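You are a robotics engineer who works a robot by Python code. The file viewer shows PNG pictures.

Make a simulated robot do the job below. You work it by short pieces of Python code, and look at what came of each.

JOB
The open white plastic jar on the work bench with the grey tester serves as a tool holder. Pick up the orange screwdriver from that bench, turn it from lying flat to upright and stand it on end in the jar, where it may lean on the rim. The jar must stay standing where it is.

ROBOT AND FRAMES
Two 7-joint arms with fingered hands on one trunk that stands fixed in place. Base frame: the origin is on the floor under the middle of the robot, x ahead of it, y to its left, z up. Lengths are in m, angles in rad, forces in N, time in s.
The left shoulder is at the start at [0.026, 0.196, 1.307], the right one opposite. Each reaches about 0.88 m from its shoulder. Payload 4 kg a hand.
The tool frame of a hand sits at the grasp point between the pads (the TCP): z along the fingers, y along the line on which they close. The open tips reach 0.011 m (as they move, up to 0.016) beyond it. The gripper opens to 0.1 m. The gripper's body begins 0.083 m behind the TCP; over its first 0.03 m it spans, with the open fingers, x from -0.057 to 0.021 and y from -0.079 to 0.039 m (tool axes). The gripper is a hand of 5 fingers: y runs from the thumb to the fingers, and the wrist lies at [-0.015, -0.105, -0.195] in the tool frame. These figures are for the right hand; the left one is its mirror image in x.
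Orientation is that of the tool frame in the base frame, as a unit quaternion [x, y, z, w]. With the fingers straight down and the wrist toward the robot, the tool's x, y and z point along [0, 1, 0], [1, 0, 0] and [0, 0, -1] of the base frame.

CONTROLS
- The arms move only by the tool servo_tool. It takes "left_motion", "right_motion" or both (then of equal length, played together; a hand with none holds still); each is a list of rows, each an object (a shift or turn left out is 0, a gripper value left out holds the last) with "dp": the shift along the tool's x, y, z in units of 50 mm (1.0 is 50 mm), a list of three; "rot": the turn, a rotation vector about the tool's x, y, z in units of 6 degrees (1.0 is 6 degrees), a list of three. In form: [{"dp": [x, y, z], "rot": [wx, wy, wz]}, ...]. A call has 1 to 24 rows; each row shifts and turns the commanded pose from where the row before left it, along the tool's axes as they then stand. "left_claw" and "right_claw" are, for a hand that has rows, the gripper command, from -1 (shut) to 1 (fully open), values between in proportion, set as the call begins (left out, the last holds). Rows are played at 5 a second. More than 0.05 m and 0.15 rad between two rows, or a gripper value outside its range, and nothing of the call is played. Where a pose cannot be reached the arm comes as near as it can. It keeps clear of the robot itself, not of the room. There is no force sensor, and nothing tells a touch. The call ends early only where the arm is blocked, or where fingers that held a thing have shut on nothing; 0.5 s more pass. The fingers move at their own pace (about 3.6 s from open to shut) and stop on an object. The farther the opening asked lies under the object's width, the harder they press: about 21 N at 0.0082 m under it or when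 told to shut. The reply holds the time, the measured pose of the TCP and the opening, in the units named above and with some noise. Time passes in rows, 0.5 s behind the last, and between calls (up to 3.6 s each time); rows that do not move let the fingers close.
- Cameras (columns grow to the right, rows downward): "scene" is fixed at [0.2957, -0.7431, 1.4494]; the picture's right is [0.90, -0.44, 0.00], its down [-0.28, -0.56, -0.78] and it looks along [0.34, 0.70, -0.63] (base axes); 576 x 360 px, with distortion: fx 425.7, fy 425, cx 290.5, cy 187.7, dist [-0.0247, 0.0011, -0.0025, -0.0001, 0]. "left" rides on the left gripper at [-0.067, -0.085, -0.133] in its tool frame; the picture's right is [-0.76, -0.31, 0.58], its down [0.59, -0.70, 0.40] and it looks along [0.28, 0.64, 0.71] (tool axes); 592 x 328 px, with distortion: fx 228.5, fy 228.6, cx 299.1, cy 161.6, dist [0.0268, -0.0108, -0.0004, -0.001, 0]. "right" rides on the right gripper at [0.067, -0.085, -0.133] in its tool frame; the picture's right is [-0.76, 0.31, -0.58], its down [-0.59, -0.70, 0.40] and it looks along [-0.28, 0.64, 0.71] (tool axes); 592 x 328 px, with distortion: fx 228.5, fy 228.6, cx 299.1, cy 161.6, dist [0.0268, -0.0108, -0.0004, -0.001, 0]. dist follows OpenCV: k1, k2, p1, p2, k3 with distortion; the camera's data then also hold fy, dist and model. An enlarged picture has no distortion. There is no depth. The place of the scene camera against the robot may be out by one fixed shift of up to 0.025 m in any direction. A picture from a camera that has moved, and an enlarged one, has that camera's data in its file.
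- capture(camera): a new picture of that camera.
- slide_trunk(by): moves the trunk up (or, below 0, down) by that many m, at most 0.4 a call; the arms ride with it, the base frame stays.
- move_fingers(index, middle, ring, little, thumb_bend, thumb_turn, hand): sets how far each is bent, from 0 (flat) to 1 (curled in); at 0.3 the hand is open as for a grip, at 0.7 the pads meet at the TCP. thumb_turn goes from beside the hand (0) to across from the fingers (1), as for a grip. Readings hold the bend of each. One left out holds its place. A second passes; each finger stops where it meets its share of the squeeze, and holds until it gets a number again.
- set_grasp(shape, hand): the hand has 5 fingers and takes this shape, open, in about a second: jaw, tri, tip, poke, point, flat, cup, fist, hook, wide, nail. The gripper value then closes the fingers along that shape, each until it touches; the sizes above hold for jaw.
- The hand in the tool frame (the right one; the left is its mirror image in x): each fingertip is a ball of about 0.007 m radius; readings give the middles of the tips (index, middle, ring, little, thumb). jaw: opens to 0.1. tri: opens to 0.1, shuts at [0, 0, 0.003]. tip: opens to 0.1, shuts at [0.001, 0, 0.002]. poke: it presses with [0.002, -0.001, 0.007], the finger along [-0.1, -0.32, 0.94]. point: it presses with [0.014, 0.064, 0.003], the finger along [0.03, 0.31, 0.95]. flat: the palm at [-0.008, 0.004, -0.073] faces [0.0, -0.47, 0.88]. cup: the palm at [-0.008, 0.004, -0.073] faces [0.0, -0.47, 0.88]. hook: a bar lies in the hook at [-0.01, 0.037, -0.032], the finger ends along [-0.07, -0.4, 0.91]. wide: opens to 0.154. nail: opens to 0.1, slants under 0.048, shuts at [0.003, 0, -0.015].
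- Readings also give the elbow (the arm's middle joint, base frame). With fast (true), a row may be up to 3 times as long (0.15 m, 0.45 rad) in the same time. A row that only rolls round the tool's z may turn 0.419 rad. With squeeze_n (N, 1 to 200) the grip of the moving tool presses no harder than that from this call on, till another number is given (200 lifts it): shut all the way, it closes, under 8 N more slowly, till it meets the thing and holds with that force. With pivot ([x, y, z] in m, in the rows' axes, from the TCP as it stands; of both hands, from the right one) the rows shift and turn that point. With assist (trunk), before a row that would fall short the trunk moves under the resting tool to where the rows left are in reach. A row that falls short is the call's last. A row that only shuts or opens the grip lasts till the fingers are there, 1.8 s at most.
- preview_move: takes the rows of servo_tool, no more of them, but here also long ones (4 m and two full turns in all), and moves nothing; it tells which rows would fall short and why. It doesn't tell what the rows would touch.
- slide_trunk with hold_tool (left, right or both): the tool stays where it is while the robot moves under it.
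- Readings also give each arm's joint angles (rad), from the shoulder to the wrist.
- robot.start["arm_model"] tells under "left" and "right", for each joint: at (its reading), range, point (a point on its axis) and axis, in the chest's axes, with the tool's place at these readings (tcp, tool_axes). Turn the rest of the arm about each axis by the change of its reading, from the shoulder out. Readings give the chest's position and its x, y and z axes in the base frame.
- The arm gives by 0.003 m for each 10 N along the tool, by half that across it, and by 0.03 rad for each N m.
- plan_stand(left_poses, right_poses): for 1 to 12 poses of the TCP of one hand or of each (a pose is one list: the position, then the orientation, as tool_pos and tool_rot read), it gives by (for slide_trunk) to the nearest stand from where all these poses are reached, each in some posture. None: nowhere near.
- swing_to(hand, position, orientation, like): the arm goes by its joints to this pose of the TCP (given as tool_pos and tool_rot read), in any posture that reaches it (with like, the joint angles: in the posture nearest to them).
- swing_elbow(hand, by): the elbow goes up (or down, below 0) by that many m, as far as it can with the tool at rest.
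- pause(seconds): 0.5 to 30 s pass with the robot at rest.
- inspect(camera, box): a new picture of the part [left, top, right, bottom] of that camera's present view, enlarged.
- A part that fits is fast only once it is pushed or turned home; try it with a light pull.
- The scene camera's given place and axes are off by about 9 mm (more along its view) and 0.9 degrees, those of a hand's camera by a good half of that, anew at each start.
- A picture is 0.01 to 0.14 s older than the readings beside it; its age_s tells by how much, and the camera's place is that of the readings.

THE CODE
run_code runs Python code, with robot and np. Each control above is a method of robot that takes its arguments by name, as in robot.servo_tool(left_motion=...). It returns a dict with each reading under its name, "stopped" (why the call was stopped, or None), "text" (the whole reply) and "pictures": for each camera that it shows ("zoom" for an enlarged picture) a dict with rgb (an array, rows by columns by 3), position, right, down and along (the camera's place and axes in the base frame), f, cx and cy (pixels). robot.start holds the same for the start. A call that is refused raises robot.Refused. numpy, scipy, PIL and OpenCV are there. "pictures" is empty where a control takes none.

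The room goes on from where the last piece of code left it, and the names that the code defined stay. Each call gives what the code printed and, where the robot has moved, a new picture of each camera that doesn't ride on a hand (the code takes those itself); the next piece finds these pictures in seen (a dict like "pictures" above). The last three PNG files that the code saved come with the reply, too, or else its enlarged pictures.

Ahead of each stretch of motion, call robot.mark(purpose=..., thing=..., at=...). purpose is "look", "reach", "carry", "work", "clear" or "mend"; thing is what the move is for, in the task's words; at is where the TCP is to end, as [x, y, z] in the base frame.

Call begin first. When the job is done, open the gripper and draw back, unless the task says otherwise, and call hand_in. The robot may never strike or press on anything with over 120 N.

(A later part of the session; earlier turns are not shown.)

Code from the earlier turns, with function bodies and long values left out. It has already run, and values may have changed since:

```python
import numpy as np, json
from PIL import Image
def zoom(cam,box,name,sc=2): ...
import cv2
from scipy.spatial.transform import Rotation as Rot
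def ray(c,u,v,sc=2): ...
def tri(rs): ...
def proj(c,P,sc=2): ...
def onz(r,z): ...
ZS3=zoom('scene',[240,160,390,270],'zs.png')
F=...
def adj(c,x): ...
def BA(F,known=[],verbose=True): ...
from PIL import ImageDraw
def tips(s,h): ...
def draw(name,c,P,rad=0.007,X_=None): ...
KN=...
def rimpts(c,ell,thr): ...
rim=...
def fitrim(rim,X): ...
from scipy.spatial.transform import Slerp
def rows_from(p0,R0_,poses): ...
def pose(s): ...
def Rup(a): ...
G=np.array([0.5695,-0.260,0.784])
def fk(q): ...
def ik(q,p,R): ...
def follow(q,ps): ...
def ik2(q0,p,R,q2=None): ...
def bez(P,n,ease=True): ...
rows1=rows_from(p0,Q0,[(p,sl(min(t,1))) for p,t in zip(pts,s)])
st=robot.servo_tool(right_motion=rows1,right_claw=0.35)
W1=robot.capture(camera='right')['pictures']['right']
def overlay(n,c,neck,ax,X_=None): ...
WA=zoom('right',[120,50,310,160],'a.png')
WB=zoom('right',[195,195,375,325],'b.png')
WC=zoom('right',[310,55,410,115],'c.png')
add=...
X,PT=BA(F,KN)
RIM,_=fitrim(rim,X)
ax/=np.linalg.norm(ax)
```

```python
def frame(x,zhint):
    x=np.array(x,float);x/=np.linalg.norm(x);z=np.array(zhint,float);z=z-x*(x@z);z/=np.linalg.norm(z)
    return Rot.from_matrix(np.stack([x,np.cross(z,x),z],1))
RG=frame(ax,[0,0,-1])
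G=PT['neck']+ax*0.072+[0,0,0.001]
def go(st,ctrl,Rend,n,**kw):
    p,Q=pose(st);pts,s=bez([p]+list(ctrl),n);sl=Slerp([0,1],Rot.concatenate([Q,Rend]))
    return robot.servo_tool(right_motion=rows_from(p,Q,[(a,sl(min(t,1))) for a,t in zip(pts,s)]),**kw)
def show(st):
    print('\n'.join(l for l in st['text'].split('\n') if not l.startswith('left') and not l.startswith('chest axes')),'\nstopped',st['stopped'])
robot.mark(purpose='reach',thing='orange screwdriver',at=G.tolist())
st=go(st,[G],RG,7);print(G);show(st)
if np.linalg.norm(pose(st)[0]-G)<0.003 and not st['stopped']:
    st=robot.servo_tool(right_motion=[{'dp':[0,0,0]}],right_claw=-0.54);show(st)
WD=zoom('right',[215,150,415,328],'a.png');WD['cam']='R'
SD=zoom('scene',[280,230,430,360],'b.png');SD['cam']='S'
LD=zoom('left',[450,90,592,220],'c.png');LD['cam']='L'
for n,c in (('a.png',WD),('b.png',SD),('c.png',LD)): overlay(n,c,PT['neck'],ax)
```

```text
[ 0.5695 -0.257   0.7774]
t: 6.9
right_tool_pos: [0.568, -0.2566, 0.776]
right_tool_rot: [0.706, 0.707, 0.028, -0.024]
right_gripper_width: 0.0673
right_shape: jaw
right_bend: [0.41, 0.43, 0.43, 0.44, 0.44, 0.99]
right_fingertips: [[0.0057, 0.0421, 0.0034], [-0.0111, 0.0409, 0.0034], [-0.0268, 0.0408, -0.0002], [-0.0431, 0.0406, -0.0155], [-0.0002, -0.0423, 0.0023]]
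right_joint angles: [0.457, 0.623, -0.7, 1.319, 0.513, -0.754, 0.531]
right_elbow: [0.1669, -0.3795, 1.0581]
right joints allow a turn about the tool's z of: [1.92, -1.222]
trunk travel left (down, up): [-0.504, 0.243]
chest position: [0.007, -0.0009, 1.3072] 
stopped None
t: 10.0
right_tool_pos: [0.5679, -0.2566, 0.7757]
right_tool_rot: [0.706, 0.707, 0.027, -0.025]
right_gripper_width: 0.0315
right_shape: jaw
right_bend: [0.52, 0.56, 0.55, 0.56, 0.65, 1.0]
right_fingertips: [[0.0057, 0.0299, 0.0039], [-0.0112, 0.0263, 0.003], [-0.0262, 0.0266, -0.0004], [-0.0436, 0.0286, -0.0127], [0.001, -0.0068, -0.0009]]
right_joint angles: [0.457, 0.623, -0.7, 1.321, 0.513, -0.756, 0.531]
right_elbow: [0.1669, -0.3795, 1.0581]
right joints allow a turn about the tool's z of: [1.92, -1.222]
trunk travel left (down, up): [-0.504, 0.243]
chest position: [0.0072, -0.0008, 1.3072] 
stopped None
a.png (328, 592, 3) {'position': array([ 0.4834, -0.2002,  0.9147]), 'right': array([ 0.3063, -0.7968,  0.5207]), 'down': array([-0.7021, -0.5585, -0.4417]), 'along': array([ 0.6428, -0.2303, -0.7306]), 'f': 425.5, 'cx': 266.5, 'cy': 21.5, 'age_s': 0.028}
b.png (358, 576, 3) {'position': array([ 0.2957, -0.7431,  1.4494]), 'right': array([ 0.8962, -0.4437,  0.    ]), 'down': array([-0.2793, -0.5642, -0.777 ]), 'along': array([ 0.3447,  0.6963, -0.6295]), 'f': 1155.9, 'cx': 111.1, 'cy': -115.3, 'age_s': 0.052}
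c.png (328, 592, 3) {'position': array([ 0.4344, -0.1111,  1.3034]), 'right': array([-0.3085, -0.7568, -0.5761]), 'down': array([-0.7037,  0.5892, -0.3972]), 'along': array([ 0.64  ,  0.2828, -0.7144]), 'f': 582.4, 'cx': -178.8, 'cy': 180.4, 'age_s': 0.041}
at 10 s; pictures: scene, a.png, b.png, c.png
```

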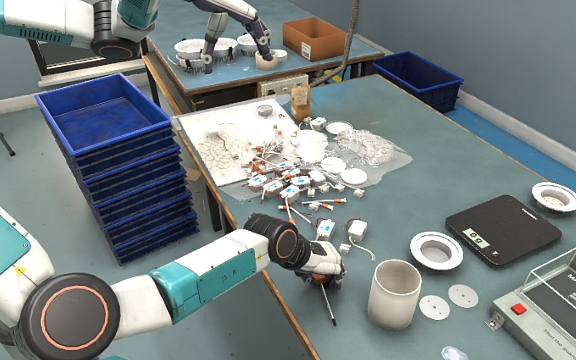

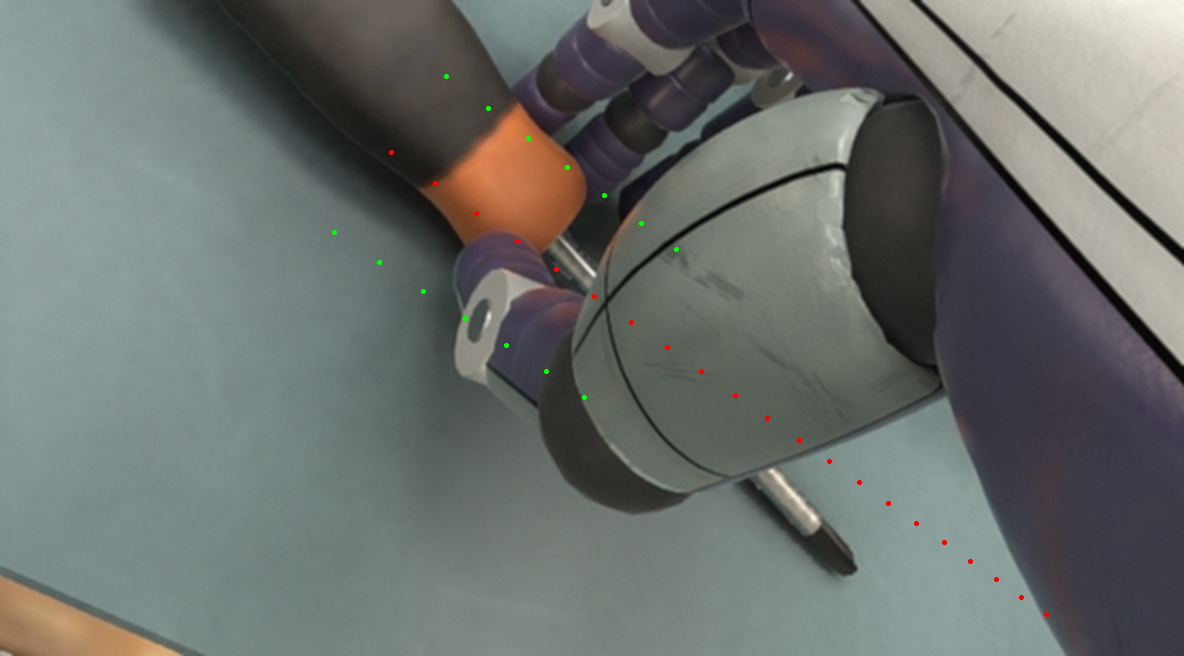

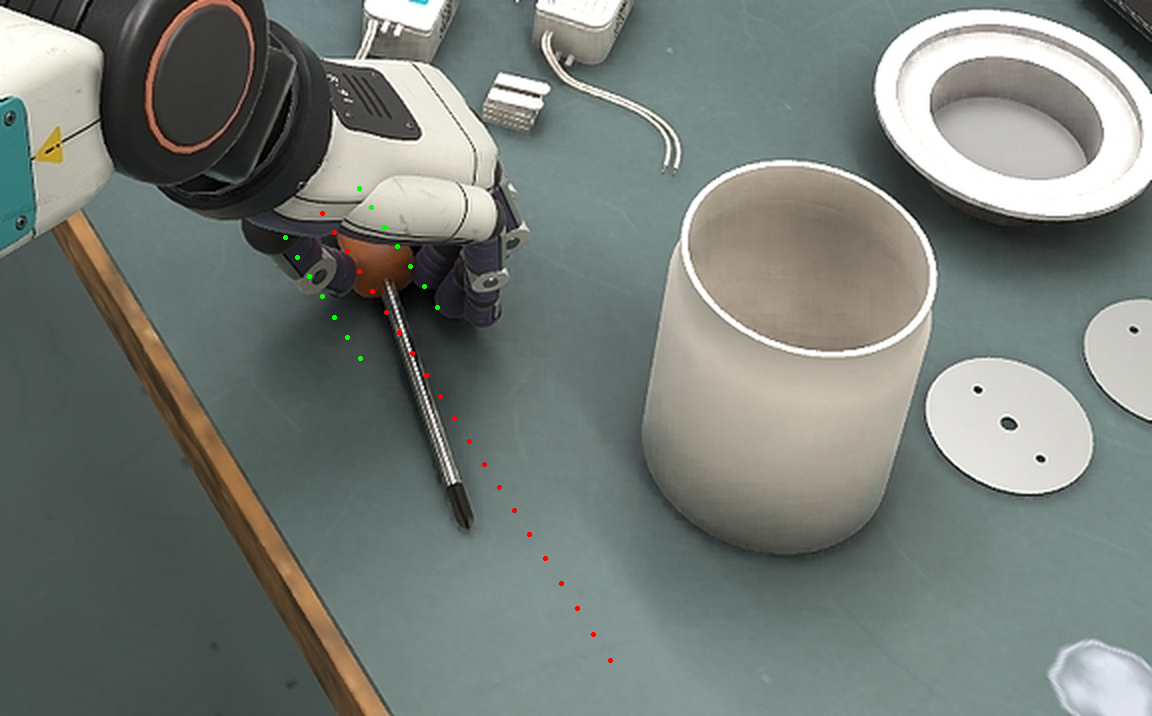

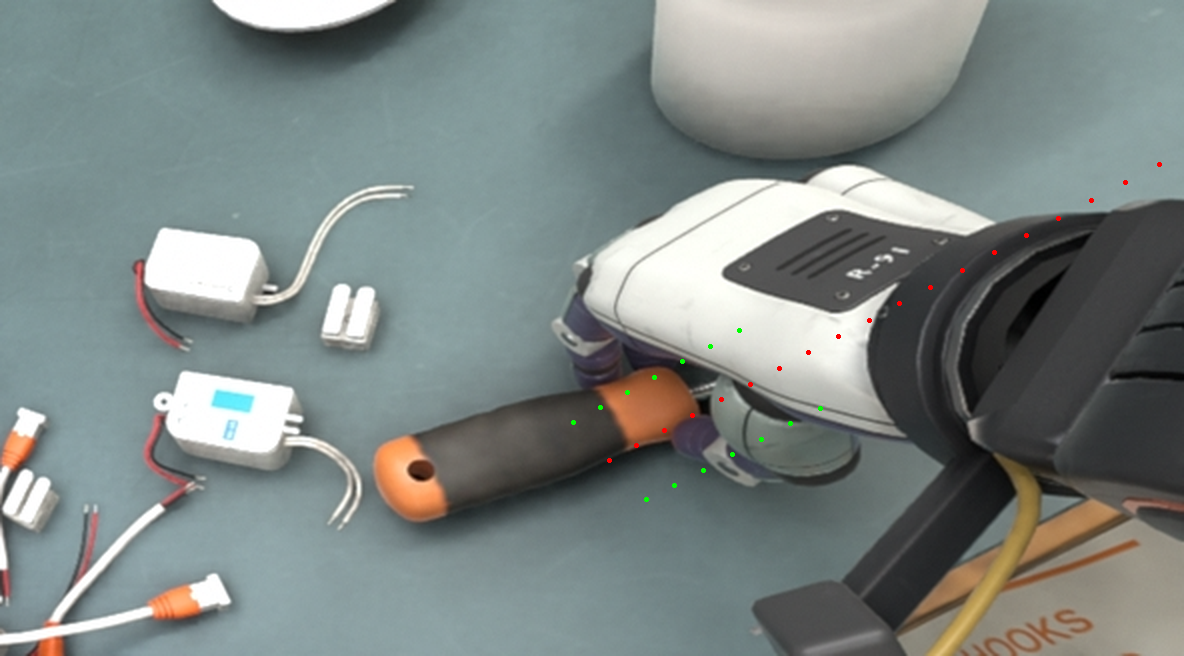

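```python
print(st['pictures'].keys())
WE=zoom('right',[150,70,350,230],'a.png');WE['cam']='R'
SE=zoom('scene',[298,262,362,332],'b.png');SE['cam']='S'
LE=zoom('left',[435,130,525,190],'c.png');LE['cam']='L'
for n,c in (('a.png',WE),('b.png',SE),('c.png',LE)): draw(n,c,tips(st,'right'))
print(tips(st,'right'))
```

```text
dict_keys([])
a.png (328, 592, 3) {'position': array([ 0.4834, -0.2002,  0.9147]), 'right': array([ 0.3063, -0.7968,  0.5207]), 'down': array([-0.7021, -0.5585, -0.4417]), 'along': array([ 0.6428, -0.2303, -0.7306]), 'f': 470.7, 'cx': 395.3, 'cy': 187.6, 'age_s': 0.028}
b.png (358, 576, 3) {'position': array([ 0.2957, -0.7431,  1.4494]), 'right': array([ 0.8962, -0.4437,  0.    ]), 'down': array([-0.2793, -0.5642, -0.777 ]), 'along': array([ 0.3447,  0.6963, -0.6295]), 'f': 2153.6, 'cx': 87.2, 'cy': -377.5, 'age_s': 0.052}
c.png (328, 592, 3) {'position': array([ 0.4344, -0.1111,  1.3034]), 'right': array([-0.3085, -0.7568, -0.5761]), 'down': array([-0.7037,  0.5892, -0.3972]), 'along': array([ 0.64  ,  0.2828, -0.7144]), 'f': 1260.6, 'cx': -691.8, 'cy': 172.6, 'age_s': 0.041}
[[ 0.5978 -0.2506  0.7723]
 [ 0.5942 -0.2675  0.772 ]
 [ 0.5945 -0.2827  0.7742]
 [ 0.5965 -0.301   0.7852]
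 [ 0.5611 -0.2557  0.7767]]
at 10 s; pictures: a.png, b.png, c.png
```

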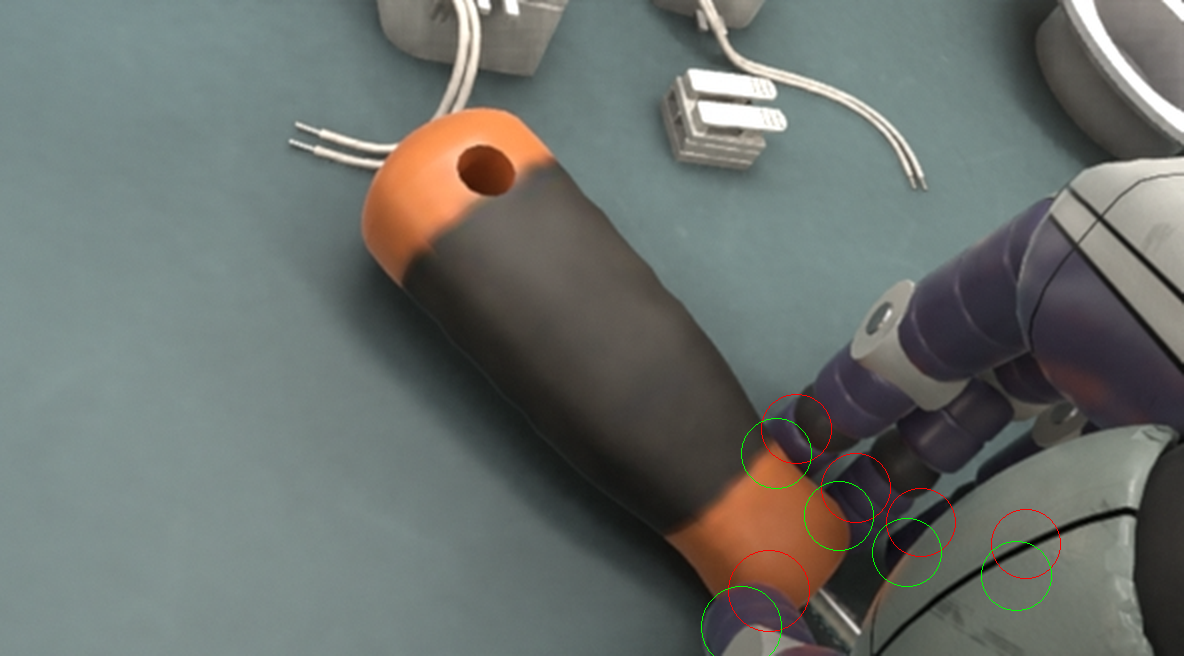

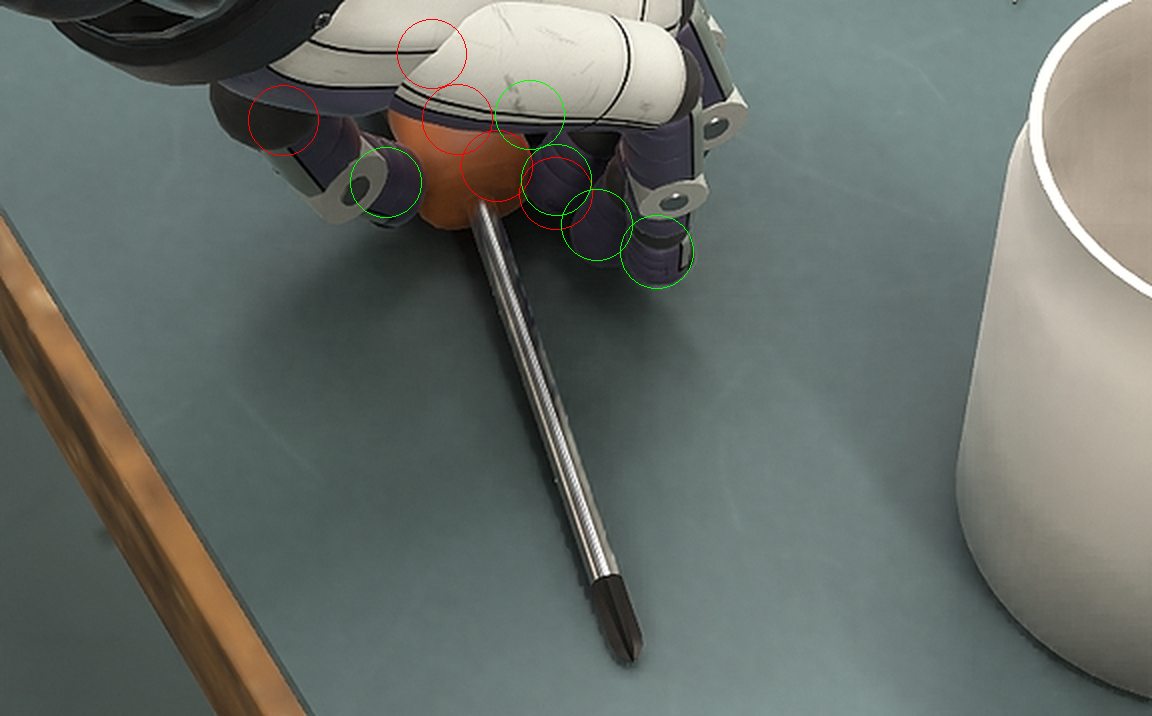

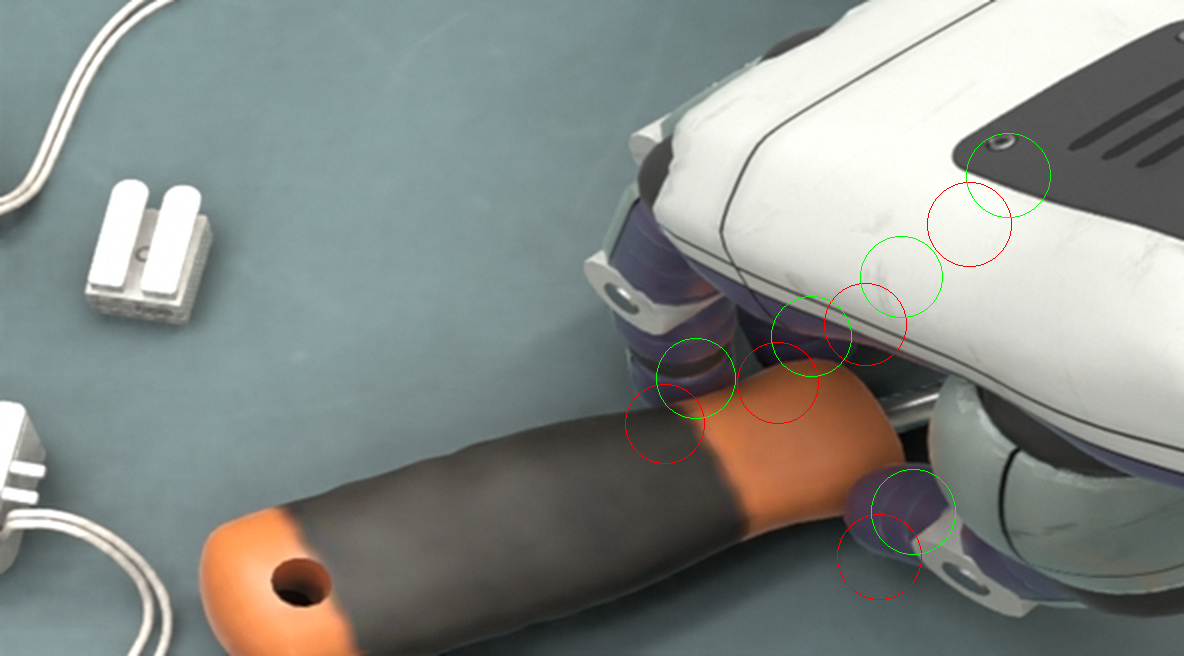

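```python
def T(*obs): return tri([ray(adj(c,X),u,v) for c,u,v in obs])
hole2=T((WE,486,170),(LE,301,582));tip2=T((WD,853,571),(SE,632,661));blk2=T((WD,813,530),(SE,606,582));print(hole2,tip2,blk2)
print(T((WE,293,133),(ZS3,506,543),(LD,334,525)),T((WE,920,190),(SD,669,173),(LD,413,191)))
print(onz(ray(adj(SE,X),483,205),0.7712), onz(ray(adj(SE,X),483,205),0.774))
neck2=onz(ray(adj(SE,X),483,205),0.7715)
ax2=neck2-tip2[0];print(np.linalg.norm(ax2));ax2/=np.linalg.norm(ax2);print(ax2)
for n,c in (('a.png',WE),('b.png',SE),('c.png',LE)): overlay(n,c,neck2,ax2)
```

```text
(array([ 0.5963, -0.1795,  0.7919]), [0.0008, 0.0008]) (array([ 0.5536, -0.365 ,  0.763 ]), [0.0003, 0.0003]) (array([ 0.5563, -0.35  ,  0.7658]), [0.0004, 0.0004])
(array([ 0.6045, -0.1444,  0.7604]), [0.0006, 0.0004, 0.0003]) (array([ 0.7109, -0.2608,  0.7607]), [0.0009, 0.0002, 0.0009])
[ 0.578  -0.2658  0.7712] [ 0.5768 -0.2677  0.774 ]
0.10229070054421087
[0.2375 0.9678 0.0834]
at 10 s; pictures: a.png, b.png, c.png
```

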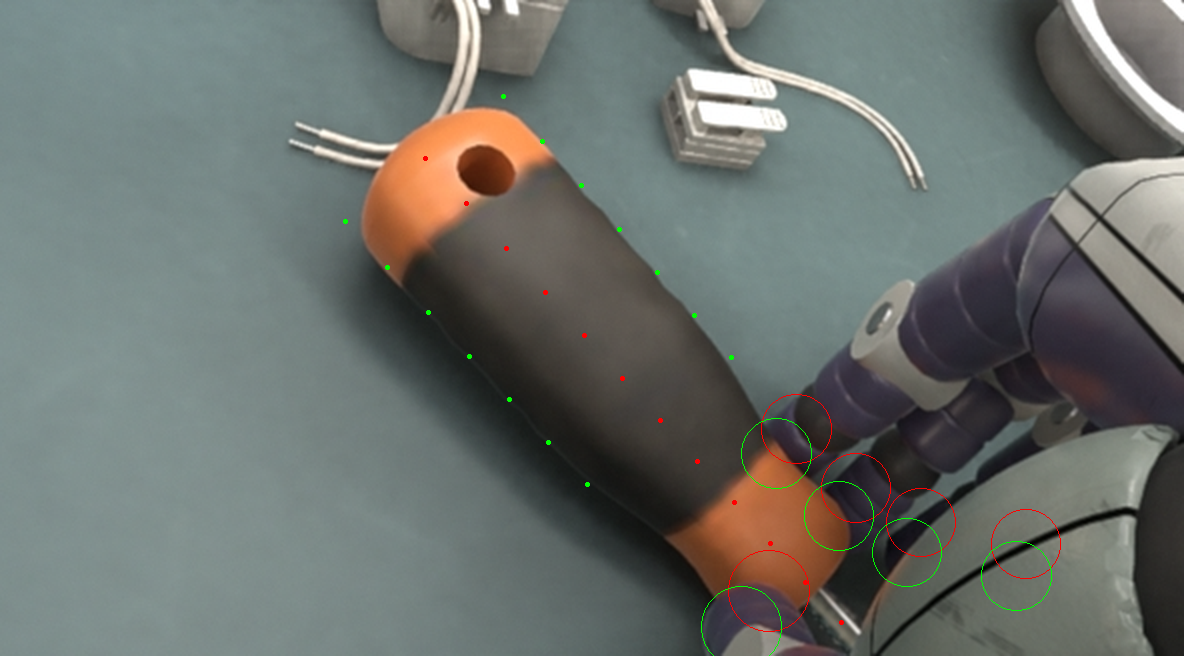

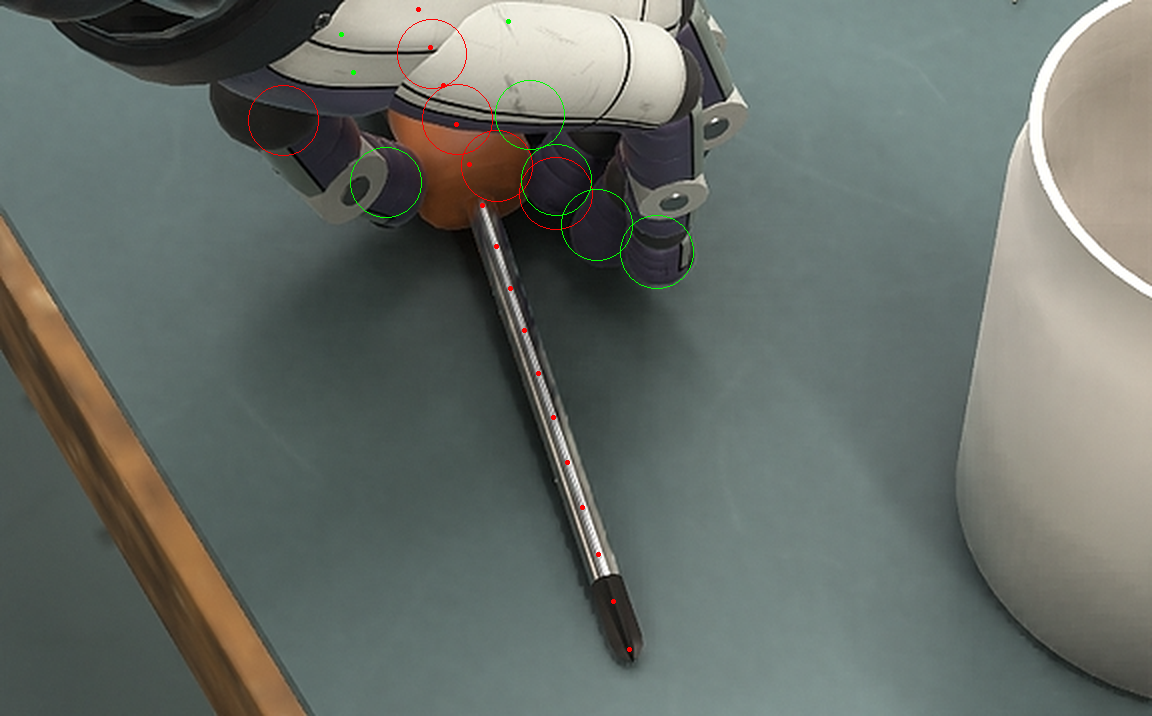

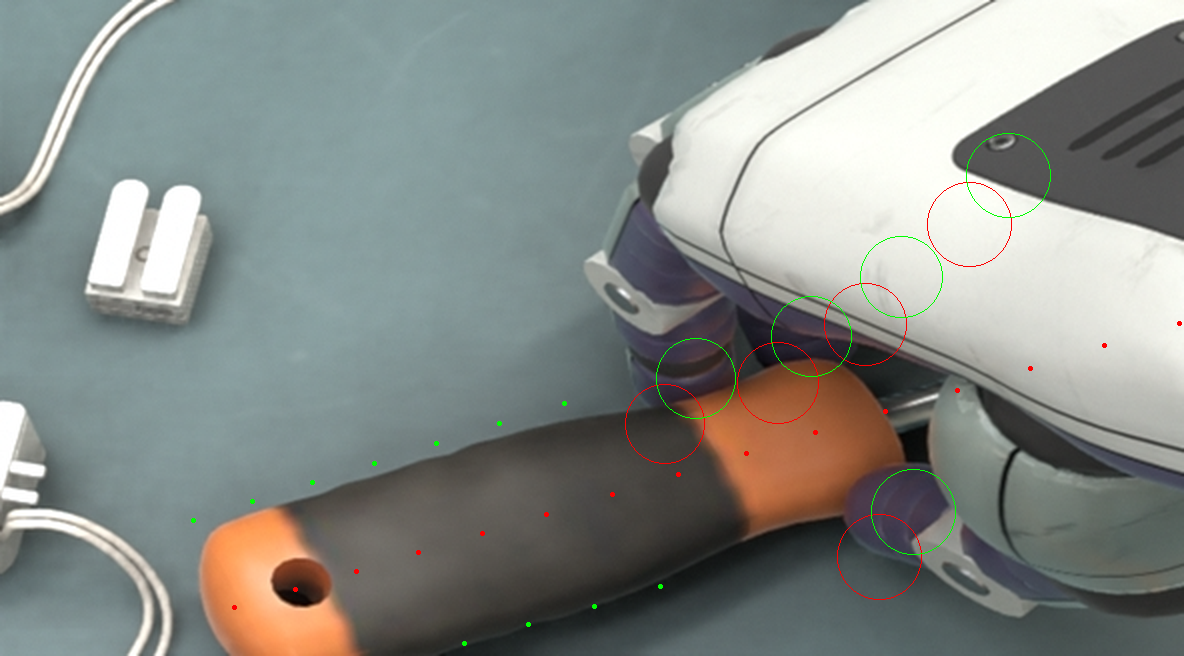

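```python
print('connector',T((WE,700,128),(LE,150,292)))
ax2=np.array([0.228,0.971,0.072]);ax2/=np.linalg.norm(ax2)
G2=neck2+ax2*0.072+[0.0005,0,0.001];RG2=frame(ax2,[0,0,-1]);print(G2)
robot.mark(purpose='mend',thing='orange screwdriver',at=G2.tolist())
st=robot.servo_tool(right_motion=[{'dp':[0,0,0]}],right_claw=0.18);show(st)
W=zoom('right',[150,70,350,230],'c.png');W['cam']='R';overlay('c.png',W,neck2,ax2)
def orange(c):
    h=cv2.cvtColor(c['rgb'],cv2.COLOR_RGB2HSV);m=(h[...,0]<16)&(h[...,0]>4)&(h[...,1]>110)&(h[...,2]>110);m[170:]=0
    return np.argwhere(m).mean(0)
d=np.linalg.norm(orange(W)-orange(WE));print('cap shift px',d)
if d<20:
    p,_=pose(st)
    st=go(st,[p+[0.012,0.01,0.012],G2+[0,0,.012],G2],RG2,7);show(st)
    WF=zoom('right',[200,140,400,328],'a.png');WF['cam']='R'
    LF=zoom('left',[400,120,540,210],'b.png');LF['cam']='L'
    for n,c in (('a.png',WF),('b.png',LF)): overlay(n,c,neck2,ax2)
```

```text
connector (array([ 0.6682, -0.2011,  0.765 ]), [0.002, 0.002])
[ 0.5948 -0.1961  0.7777]
t: 11.8
right_tool_pos: [0.568, -0.2586, 0.7753]
right_tool_rot: [0.707, 0.706, 0.025, -0.026]
right_gripper_width: 0.0602
right_shape: jaw
right_bend: [0.46, 0.46, 0.46, 0.46, 0.45, 1.0]
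right_fingertips: [[0.0056, 0.0361, 0.0041], [-0.0109, 0.0372, 0.0038], [-0.0278, 0.0366, 0.0002], [-0.0431, 0.0377, -0.0138], [0.0, -0.0371, 0.0037]]
right_joint angles: [0.457, 0.621, -0.702, 1.318, 0.513, -0.754, 0.529]
right_elbow: [0.1686, -0.38, 1.0504]
right joints allow a turn about the tool's z of: [1.92, -1.222]
trunk travel left (down, up): [-0.504, 0.243]
chest position: [0.0042, 0.0006, 1.307] 
stopped None
c.png (328, 592, 3) {'position': array([ 0.4823, -0.199 ,  0.9138]), 'right': array([ 0.3042, -0.7975,  0.521 ]), 'down': array([-0.703 , -0.5571, -0.4421]), 'along': array([ 0.6428, -0.2318, -0.7301]), 'f': 470.7, 'cx': 395.3, 'cy': 187.6, 'age_s': 0.04}
cap shift px 5.076640012969361
t: 13.8
right_tool_pos: [0.5964, -0.196, 0.7798]
right_tool_rot: [0.782, 0.622, 0.03, -0.023]
right_gripper_width: 0.0604
right_shape: jaw
right_bend: [0.46, 0.46, 0.46, 0.46, 0.46, 1.0]
right_fingertips: [[0.0056, 0.0361, 0.0041], [-0.0109, 0.0372, 0.0038], [-0.0278, 0.0366, 0.0002], [-0.0431, 0.0377, -0.0138], [0.0, -0.0371, 0.0037]]
right_joint angles: [0.504, 0.415, -0.675, 1.258, 0.192, -0.927, 0.852]
right_elbow: [0.1962, -0.3184, 1.034]
right joints allow a turn about the tool's z of: [1.396, -1.396]
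trunk travel left (down, up): [-0.504, 0.243]
chest position: [0.0057, 0.001, 1.3067] 
stopped None
a.png (328, 592, 3) {'position': array([ 0.5268, -0.1205,  0.9172]), 'right': array([ 0.1165, -0.8472,  0.5184]), 'down': array([-0.8094, -0.3835, -0.4448]), 'along': array([ 0.5757, -0.3677, -0.7304]), 'f': 402.6, 'cx': 294.1, 'cy': 37.9, 'age_s': 0.018}
b.png (328, 592, 3) {'position': array([ 0.4345, -0.1111,  1.3036]), 'right': array([-0.3082, -0.757 , -0.5761]), 'down': array([-0.7039,  0.5889, -0.3972]), 'along': array([ 0.6399,  0.2831, -0.7144]), 'f': 838.1, 'cx': -324.4, 'cy': 151.5, 'age_s': 0.032}
at 14 s; pictures: scene, c.png, a.png, b.png
```

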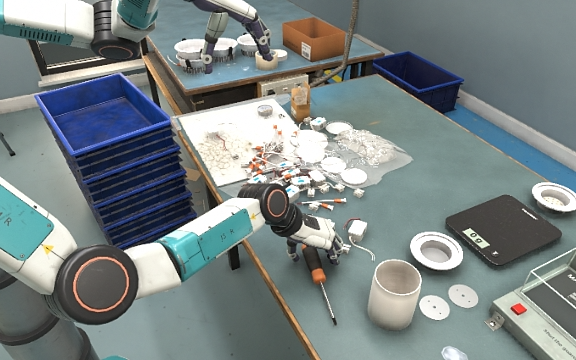

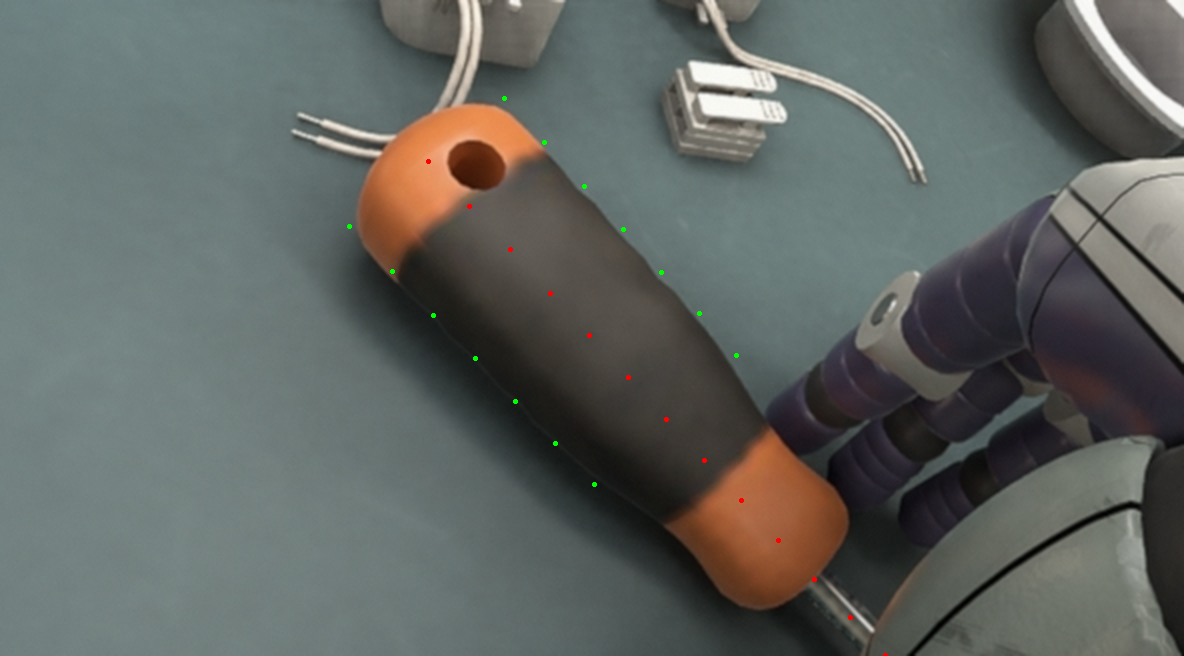

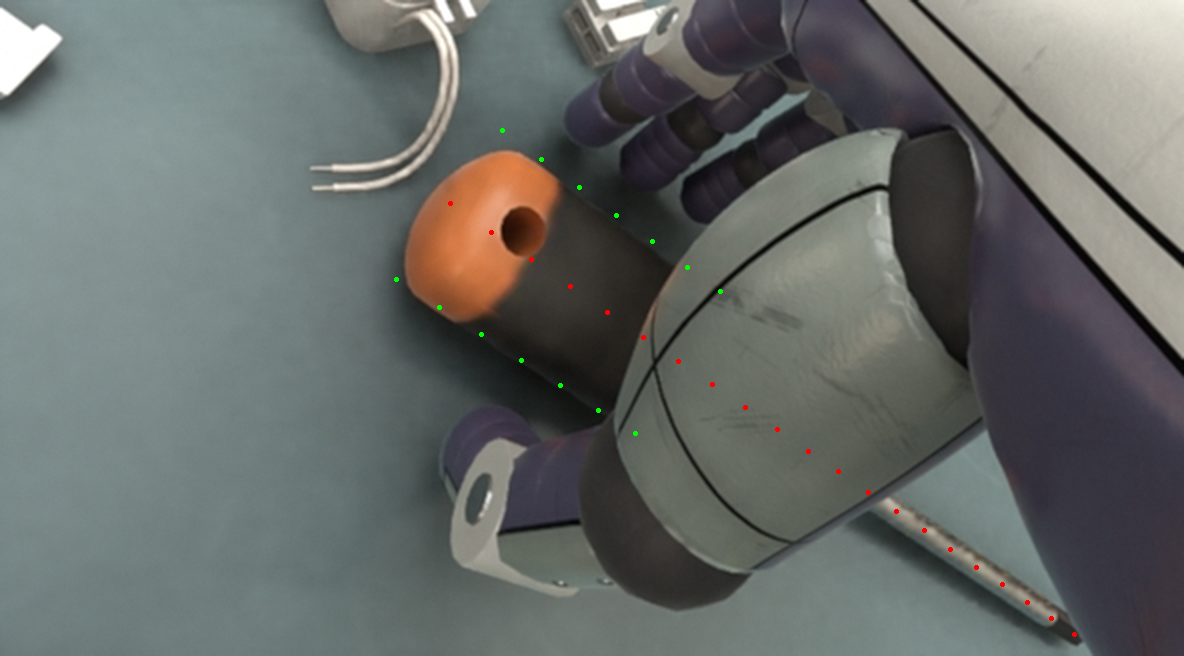

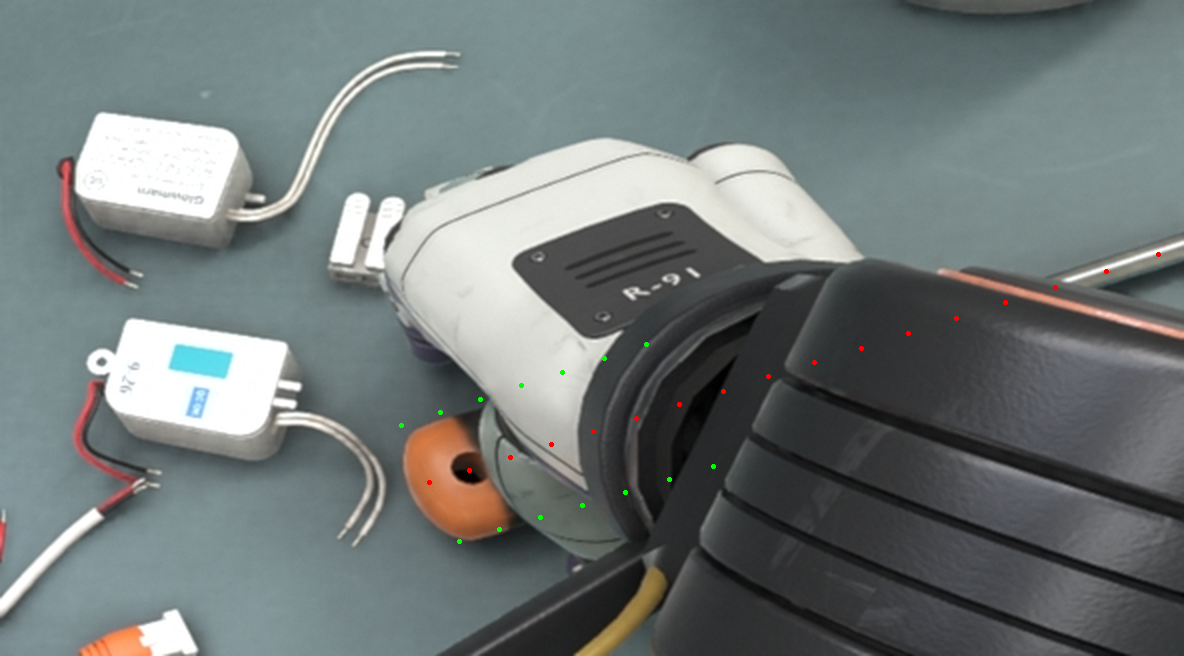

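```python
robot.mark(purpose='reach',thing='orange screwdriver',at=G2.tolist())
p,Q=pose(st)
st=robot.servo_tool(right_motion=rows_from(p,Q,[(p+[-0.001,0,-0.001],Q),(p+[-0.002,0,-0.002],Q)])+[{'dp':[0,0,0]}]*4,right_claw=-0.58);show(st)
stg=st
WG=zoom('right',[200,140,400,328],'a.png');WG['cam']='R'
SG=zoom('scene',[280,225,380,335],'b.png');SG['cam']='S'
for n,c in (('a.png',WG),('b.png',SG)): overlay(n,c,neck2,ax2)
```

```text
t: 16.1
right_tool_pos: [0.5937, -0.1947, 0.7756]
right_tool_rot: [0.782, 0.622, 0.03, -0.023]
right_gripper_width: 0.0249
right_shape: jaw
right_bend: [0.6, 0.61, 0.62, 0.66, 0.56, 1.0]
right_fingertips: [[0.007, 0.0174, 0.0047], [-0.0115, 0.0187, 0.0038], [-0.0261, 0.0178, 0.0004], [-0.0429, 0.0139, -0.0107], [-0.001, -0.0249, 0.0031]]
right_joint angles: [0.496, 0.415, -0.675, 1.265, 0.187, -0.927, 0.857]
right_elbow: [0.196, -0.3162, 1.0318]
right joints allow a turn about the tool's z of: [1.396, -1.571]
trunk travel left (down, up): [-0.504, 0.243]
chest position: [0.0057, 0.001, 1.3067] 
stopped None
a.png (328, 592, 3) {'position': array([ 0.5236, -0.12  ,  0.9145]), 'right': array([ 0.1184, -0.847 ,  0.5182]), 'down': array([-0.8102, -0.3841, -0.4427]), 'along': array([ 0.574 , -0.3675, -0.7318]), 'f': 402.6, 'cx': 294.1, 'cy': 37.9, 'age_s': 0.029}
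b.png (358, 576, 3) {'position': array([ 0.2957, -0.7431,  1.4494]), 'right': array([ 0.8962, -0.4437,  0.    ]), 'down': array([-0.2793, -0.5642, -0.777 ]), 'along': array([ 0.3447,  0.6963, -0.6295]), 'f': 1372.6, 'cx': 159.7, 'cy': -120.7, 'age_s': 0.054}
at 16 s; pictures: scene, a.png, b.png
```

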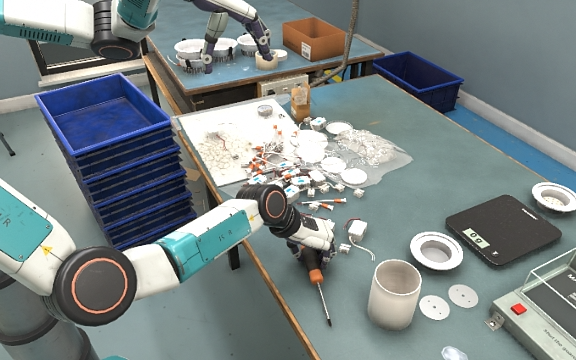

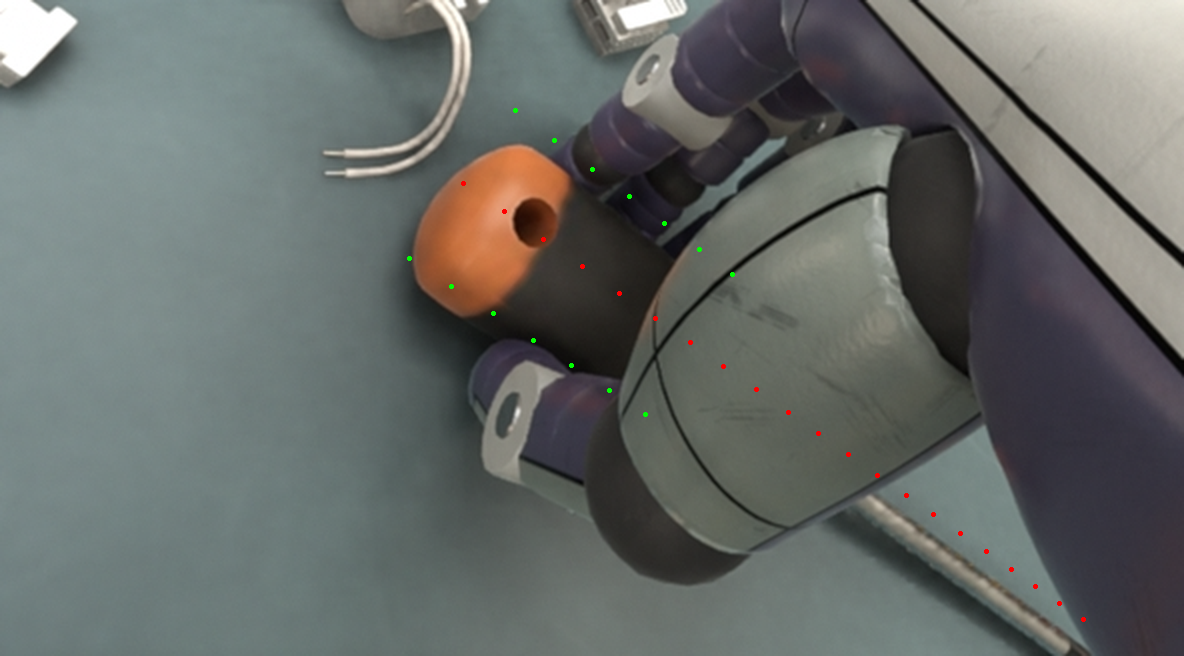

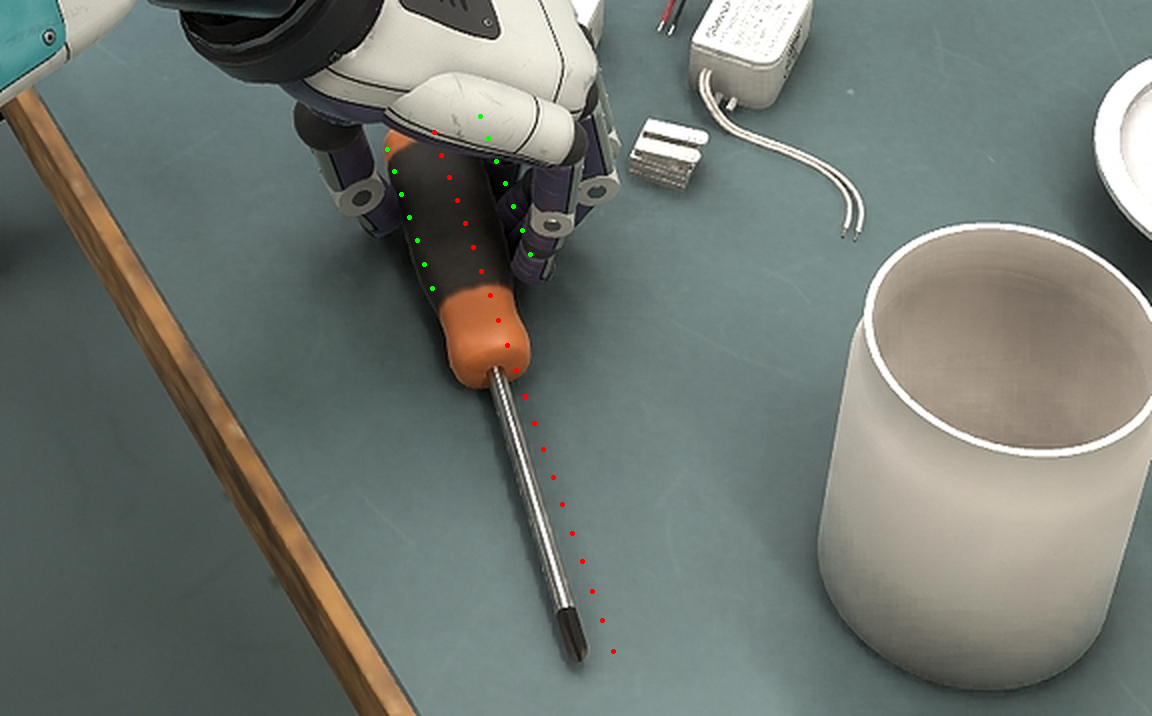

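```python
pg,Qg=pose(stg); pg=np.array([0.5938,-0.1955,0.7765])
tip3=onz(ray(adj(SG,X),580,661),0.763);neck3=onz(ray(adj(SG,X),497,372),0.7715)
tipT=Qg.inv().apply(tip3-pg);neckT=Qg.inv().apply(neck3-pg);axT=(neckT-tipT)/np.linalg.norm(neckT-tipT);print(tipT,neckT,axT)
def Rfor(a,lean,axT,la=None):
    a=np.radians(a);l=np.radians(lean);h=np.array([np.cos(a),np.sin(a),0])
    hl=h if la is None else np.array([np.cos(np.radians(la)),np.sin(np.radians(la)),0])
    return frame(np.cos(l)*np.array([0,0,1])+np.sin(l)*hl,h)*frame(axT,[0,0,1]).inv()
J=RIM[:2]
for a in (15,25,35,45,55):
    Rh=Rfor(a,8,axT);Rl=Rfor(a,16,axT)
    ps=[(pg+[0,0,.08],Qg),(np.r_[J,0.90]-Rh.apply(tipT),Rh),(np.r_[J,0.763]-Rl.apply(tipT),Rl)]
    ps.append((ps[-1][0]+Rl.apply([0.02,0,-.10]),Rl))
    print(a,np.degrees((Qg.inv()*Rh).magnitude()));follow(stg['right_joint angles'],ps)
    print(robot.preview_move(right_motion=rows_from(pg,Qg,ps))['text'].split('\n')[0])
```

```text
[-0.1726 -0.0101  0.0004] [-0.0715 -0.0057 -0.0004] [ 0.999   0.0431 -0.0085]
15 94.59325373769352
[ 0.53  0.49 -0.64  1.5   0.26 -1.14  0.84] 0.0 elbow [ 0.2  -0.34  1.05] wrist [ 0.48 -0.2   1.05]
[ 0.39  0.12  0.25  1.53 -0.25 -0.45  1.7 ] 0.0 elbow [ 0.18 -0.25  1.  ] wrist [ 0.47 -0.33  1.08]
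[ 0.48  0.03  0.38  1.08 -0.46 -0.16  1.69] 0.0 elbow [ 0.2  -0.22  1.01] wrist [ 0.5  -0.32  0.97]
[ 0.18  0.17  0.25  1.58 -0.22 -0.43  1.7 ] 0.0 elbow [ 0.11 -0.26  0.98] wrist [ 0.41 -0.34  1.01]
every row is in reach
25 89.61369884388603
[ 0.53  0.49 -0.64  1.5   0.26 -1.14  0.84] 0.0 elbow [ 0.2  -0.34  1.05] wrist [ 0.48 -0.2   1.05]
[ 0.36  0.28  0.17  1.51  0.16 -0.42  1.49] 0.0 elbow [ 0.17 -0.3   1.01] wrist [ 0.47 -0.36  1.08]
[ 0.43  0.23  0.12  1.08  0.09 -0.15  1.44] 0.0 elbow [ 0.19 -0.28  1.01] wrist [ 0.49 -0.35  0.97]
[ 0.16  0.36  0.17  1.52  0.2  -0.36  1.49] 0.0 elbow [ 0.1  -0.32  0.99] wrist [ 0.41 -0.39  1.01]
every row is in reach
35 85.32294642927691
[ 0.53  0.49 -0.64  1.5   0.26 -1.14  0.84] 0.0 elbow [ 0.2  -0.34  1.05] wrist [ 0.48 -0.2   1.05]
[ 0.36  0.47  0.04  1.45  0.62 -0.35  1.27] 0.0 elbow [ 0.16 -0.35  1.03] wrist [ 0.47 -0.4   1.08]
[ 0.45  0.48 -0.24  1.03  0.7  -0.05  1.19] 0.0 elbow [ 0.18 -0.35  1.04] wrist [ 0.49 -0.38  0.97]
[ 0.18  0.61 -0.02  1.41  0.71 -0.22  1.25] 0.0 elbow [ 0.1  -0.39  1.03] wrist [ 0.42 -0.43  1.01]
every row is in reach
45 81.83424603562223
[ 0.53  0.49 -0.64  1.5   0.26 -1.14  0.84] 0.0 elbow [ 0.2  -0.34  1.05] wrist [ 0.48 -0.2   1.05]
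[ 0.4   0.67 -0.15  1.35  1.32 -0.27  0.81] 0.0 elbow [ 0.16 -0.41  1.07] wrist [ 0.47 -0.43  1.08]
[ 0.48  0.42 -0.04  0.94  1.76 -0.34 -0.06] 0.0 elbow [ 0.19 -0.34  1.04] wrist [ 0.49 -0.41  0.97]
[ 0.26  0.67 -0.06  1.25  1.71 -0.31  0.29] 0.0 elbow [ 0.12 -0.41  1.05] wrist [ 0.43 -0.48  1.01]
every row is in reach
55 79.2573595000012
[ 0.53  0.49 -0.64  1.5   0.26 -1.14  0.84] 0.0 elbow [ 0.2  -0.34  1.05] wrist [ 0.48 -0.2   1.05]
[ 0.46  0.6  -0.02  1.21  1.71 -0.54  0.3 ] 0.0 elbow [ 0.18 -0.39  1.06] wrist [ 0.48 -0.46  1.08]
[ 0.56  0.41  0.05  0.78  1.81 -0.61 -0.24] 0.0 elbow [ 0.21 -0.33  1.05] wrist [ 0.5  -0.44  0.97]
[ 0.39  0.6   0.08  1.03  1.82 -0.67 -0.03] 0.0 elbow [ 0.16 -0.39  1.05] wrist [ 0.45 -0.52  1.01]
every row is in reach
at 16 s; pictures: scene
```

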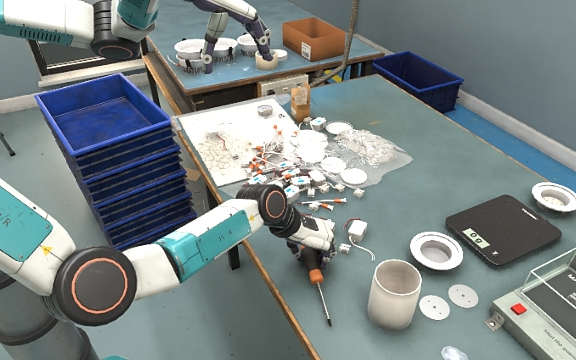

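```python
HEAD=22
Rh=Rfor(HEAD,3,axT);Ph=np.r_[J,0.897]-Rh.apply(tipT)
n=22
pts,s=bez([pg,pg+[0,0,.17],[0.60,-0.27,1.085],Ph],n)
sl=Slerp([0,1],Rot.concatenate([Qg,Rh]))
u=np.clip((s-0.12)/0.88,0,1);u=0.5*u+0.5*(3*u*u-2*u**3)
ps=[(p,sl(min(t,1))) for p,t in zip(pts,u)]
rows=rows_from(pg,Qg,ps)
ok=True
for (p,R),r in zip(ps,rows):
    t=p+R.apply(tipT);dj=np.linalg.norm(t[:2]-J);print(p,t,round(dj,3),round(np.linalg.norm(r['dp']),2),round(np.linalg.norm(r['rot']),2))
    if dj<0.08 and t[2]<0.892: ok=False
    if np.linalg.norm(r['rot'])>1.42: ok=False
pv=robot.preview_move(right_motion=rows)['text'];print(pv,ok)
if ok and pv.startswith('every'):
    robot.mark(purpose='carry',thing='orange screwdriver',at=Ph.tolist())
    st=robot.servo_tool(right_motion=rows);show(st);sth=st
    WH=zoom('right',[200,140,400,328],'a.png');WH['cam']='R'
    SH=zoom('scene',[330,130,500,330],'b.png');SH['cam']='S'
    LH=zoom('left',[470,0,592,125],'c.png');LH['cam']='L'
    p,Q=pose(st)
    for n_,c in (('a.png',WH),('b.png',SH),('c.png',LH)): overlay(n_,c,p+Q.apply(neckT),Q.apply(axT))
```

```text
[ 0.5938 -0.1955  0.7838] [ 0.5453 -0.3609  0.7703] 0.123 0.15 0.0
[ 0.5938 -0.1958  0.7942] [ 0.5453 -0.3612  0.7807] 0.123 0.21 0.0
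[ 0.5939 -0.1963  0.8075] [ 0.5454 -0.3617  0.794 ] 0.122 0.27 0.0
[ 0.594  -0.1974  0.8234] [ 0.5455 -0.3628  0.8099] 0.122 0.32 0.0
[ 0.5943 -0.1993  0.8415] [ 0.543  -0.3632  0.822 ] 0.125 0.36 0.41
[ 0.5947 -0.202   0.8613] [ 0.5395 -0.3633  0.8327] 0.128 0.4 0.63
[ 0.5954 -0.2059  0.8827] [ 0.5358 -0.363   0.8422] 0.132 0.43 0.81
[ 0.5964 -0.2111  0.905 ] [ 0.5325 -0.3621  0.8501] 0.135 0.46 0.99
[ 0.5979 -0.2178  0.9279] [ 0.5306 -0.3602  0.8567] 0.137 0.48 1.14
[ 0.6001 -0.2261  0.9509] [ 0.5308 -0.3574  0.8623] 0.137 0.49 1.26
[ 0.603  -0.2362  0.9734] [ 0.534  -0.3541  0.8674] 0.135 0.5 1.34
[ 0.6069 -0.2482  0.9949] [ 0.5404 -0.3506  0.8726] 0.13 0.5 1.37
[ 0.6119 -0.2619  1.0147] [ 0.5503 -0.348   0.878 ] 0.121 0.49 1.35
[ 0.6181 -0.2772  1.032 ] [ 0.5631 -0.3469  0.8836] 0.109 0.48 1.29
[ 0.6254 -0.2936  1.0462] [ 0.5782 -0.3479  0.889 ] 0.094 0.46 1.18
[ 0.6337 -0.3105  1.057 ] [ 0.5945 -0.351   0.8935] 0.078 0.43 1.04
[ 0.6424 -0.327   1.0643] [ 0.6109 -0.3558  0.8967] 0.061 0.4 0.89
[ 0.6511 -0.3423  1.0685] [ 0.6264 -0.3617  0.8985] 0.045 0.36 0.72
[ 0.6593 -0.3558  1.0704] [ 0.6401 -0.368   0.899 ] 0.03 0.32 0.56
[ 0.6664 -0.3671  1.0707] [ 0.6514 -0.3741  0.8986] 0.017 0.27 0.41
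[ 0.6721 -0.3758  1.0703] [ 0.66   -0.3793  0.8978] 0.007 0.21 0.28
[ 0.6762 -0.3818  1.0696] [ 0.6659 -0.3831  0.897 ] 0.0 0.15 0.17
every row is in reach
right fingertips at the last pose, as now bent (base frame): [[0.687, -0.395, 1.079], [0.686, -0.397, 1.061], [0.682, -0.399, 1.045], [0.669, -0.4, 1.03], [0.669, -0.356, 1.07]] True
t: 21.0
right_tool_pos: [0.6744, -0.3808, 1.073]
right_tool_rot: [0.713, 0.153, 0.675, -0.113]
right_gripper_width: 0.0238
right_shape: jaw
right_bend: [0.62, 0.62, 0.64, 0.67, 0.56, 1.0]
right_fingertips: [[0.0064, 0.0155, 0.004], [-0.0108, 0.017, 0.0033], [-0.0263, 0.0149, 0.0], [-0.043, 0.0121, -0.0109], [-0.001, -0.025, 0.0029]]
right_joint angles: [0.319, 0.234, 0.206, 1.536, 0.019, -0.333, 1.635]
right_elbow: [0.1511, -0.2839, 0.9969]
right joints allow a turn about the tool's z of: [3.142, -2.269]
trunk travel left (down, up): [-0.504, 0.243]
chest position: [0.0057, -0.0002, 1.3073] 
stopped None
a.png (328, 592, 3) {'position': array([ 0.522 , -0.3445,  1.1445]), 'right': array([-0.453 , -0.5461, -0.7046]), 'down': array([ 0.0843,  0.7606, -0.6437]), 'along': array([ 0.8875, -0.3511, -0.2985]), 'f': 402.6, 'cx': 294.1, 'cy': 37.9, 'age_s': 0.051}
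b.png (358, 576, 3) {'position': array([ 0.2957, -0.7431,  1.4494]), 'right': array([ 0.8962, -0.4437,  0.    ]), 'down': array([-0.2793, -0.5642, -0.777 ]), 'along': array([ 0.3447,  0.6963, -0.6295]), 'f': 754.4, 'cx': 65.3, 'cy': 102.4, 'age_s': 0.076}
c.png (328, 592, 3) {'position': array([ 0.4333, -0.1102,  1.3027]), 'right': array([-0.3078, -0.7557, -0.5779]), 'down': array([-0.7027,  0.5901, -0.3973]), 'along': array([ 0.6413,  0.2839, -0.7128]), 'f': 603.3, 'cx': -206.3, 'cy': 423.1, 'age_s': 0.031}
at 21 s; pictures: scene, a.png, b.png, c.png
```

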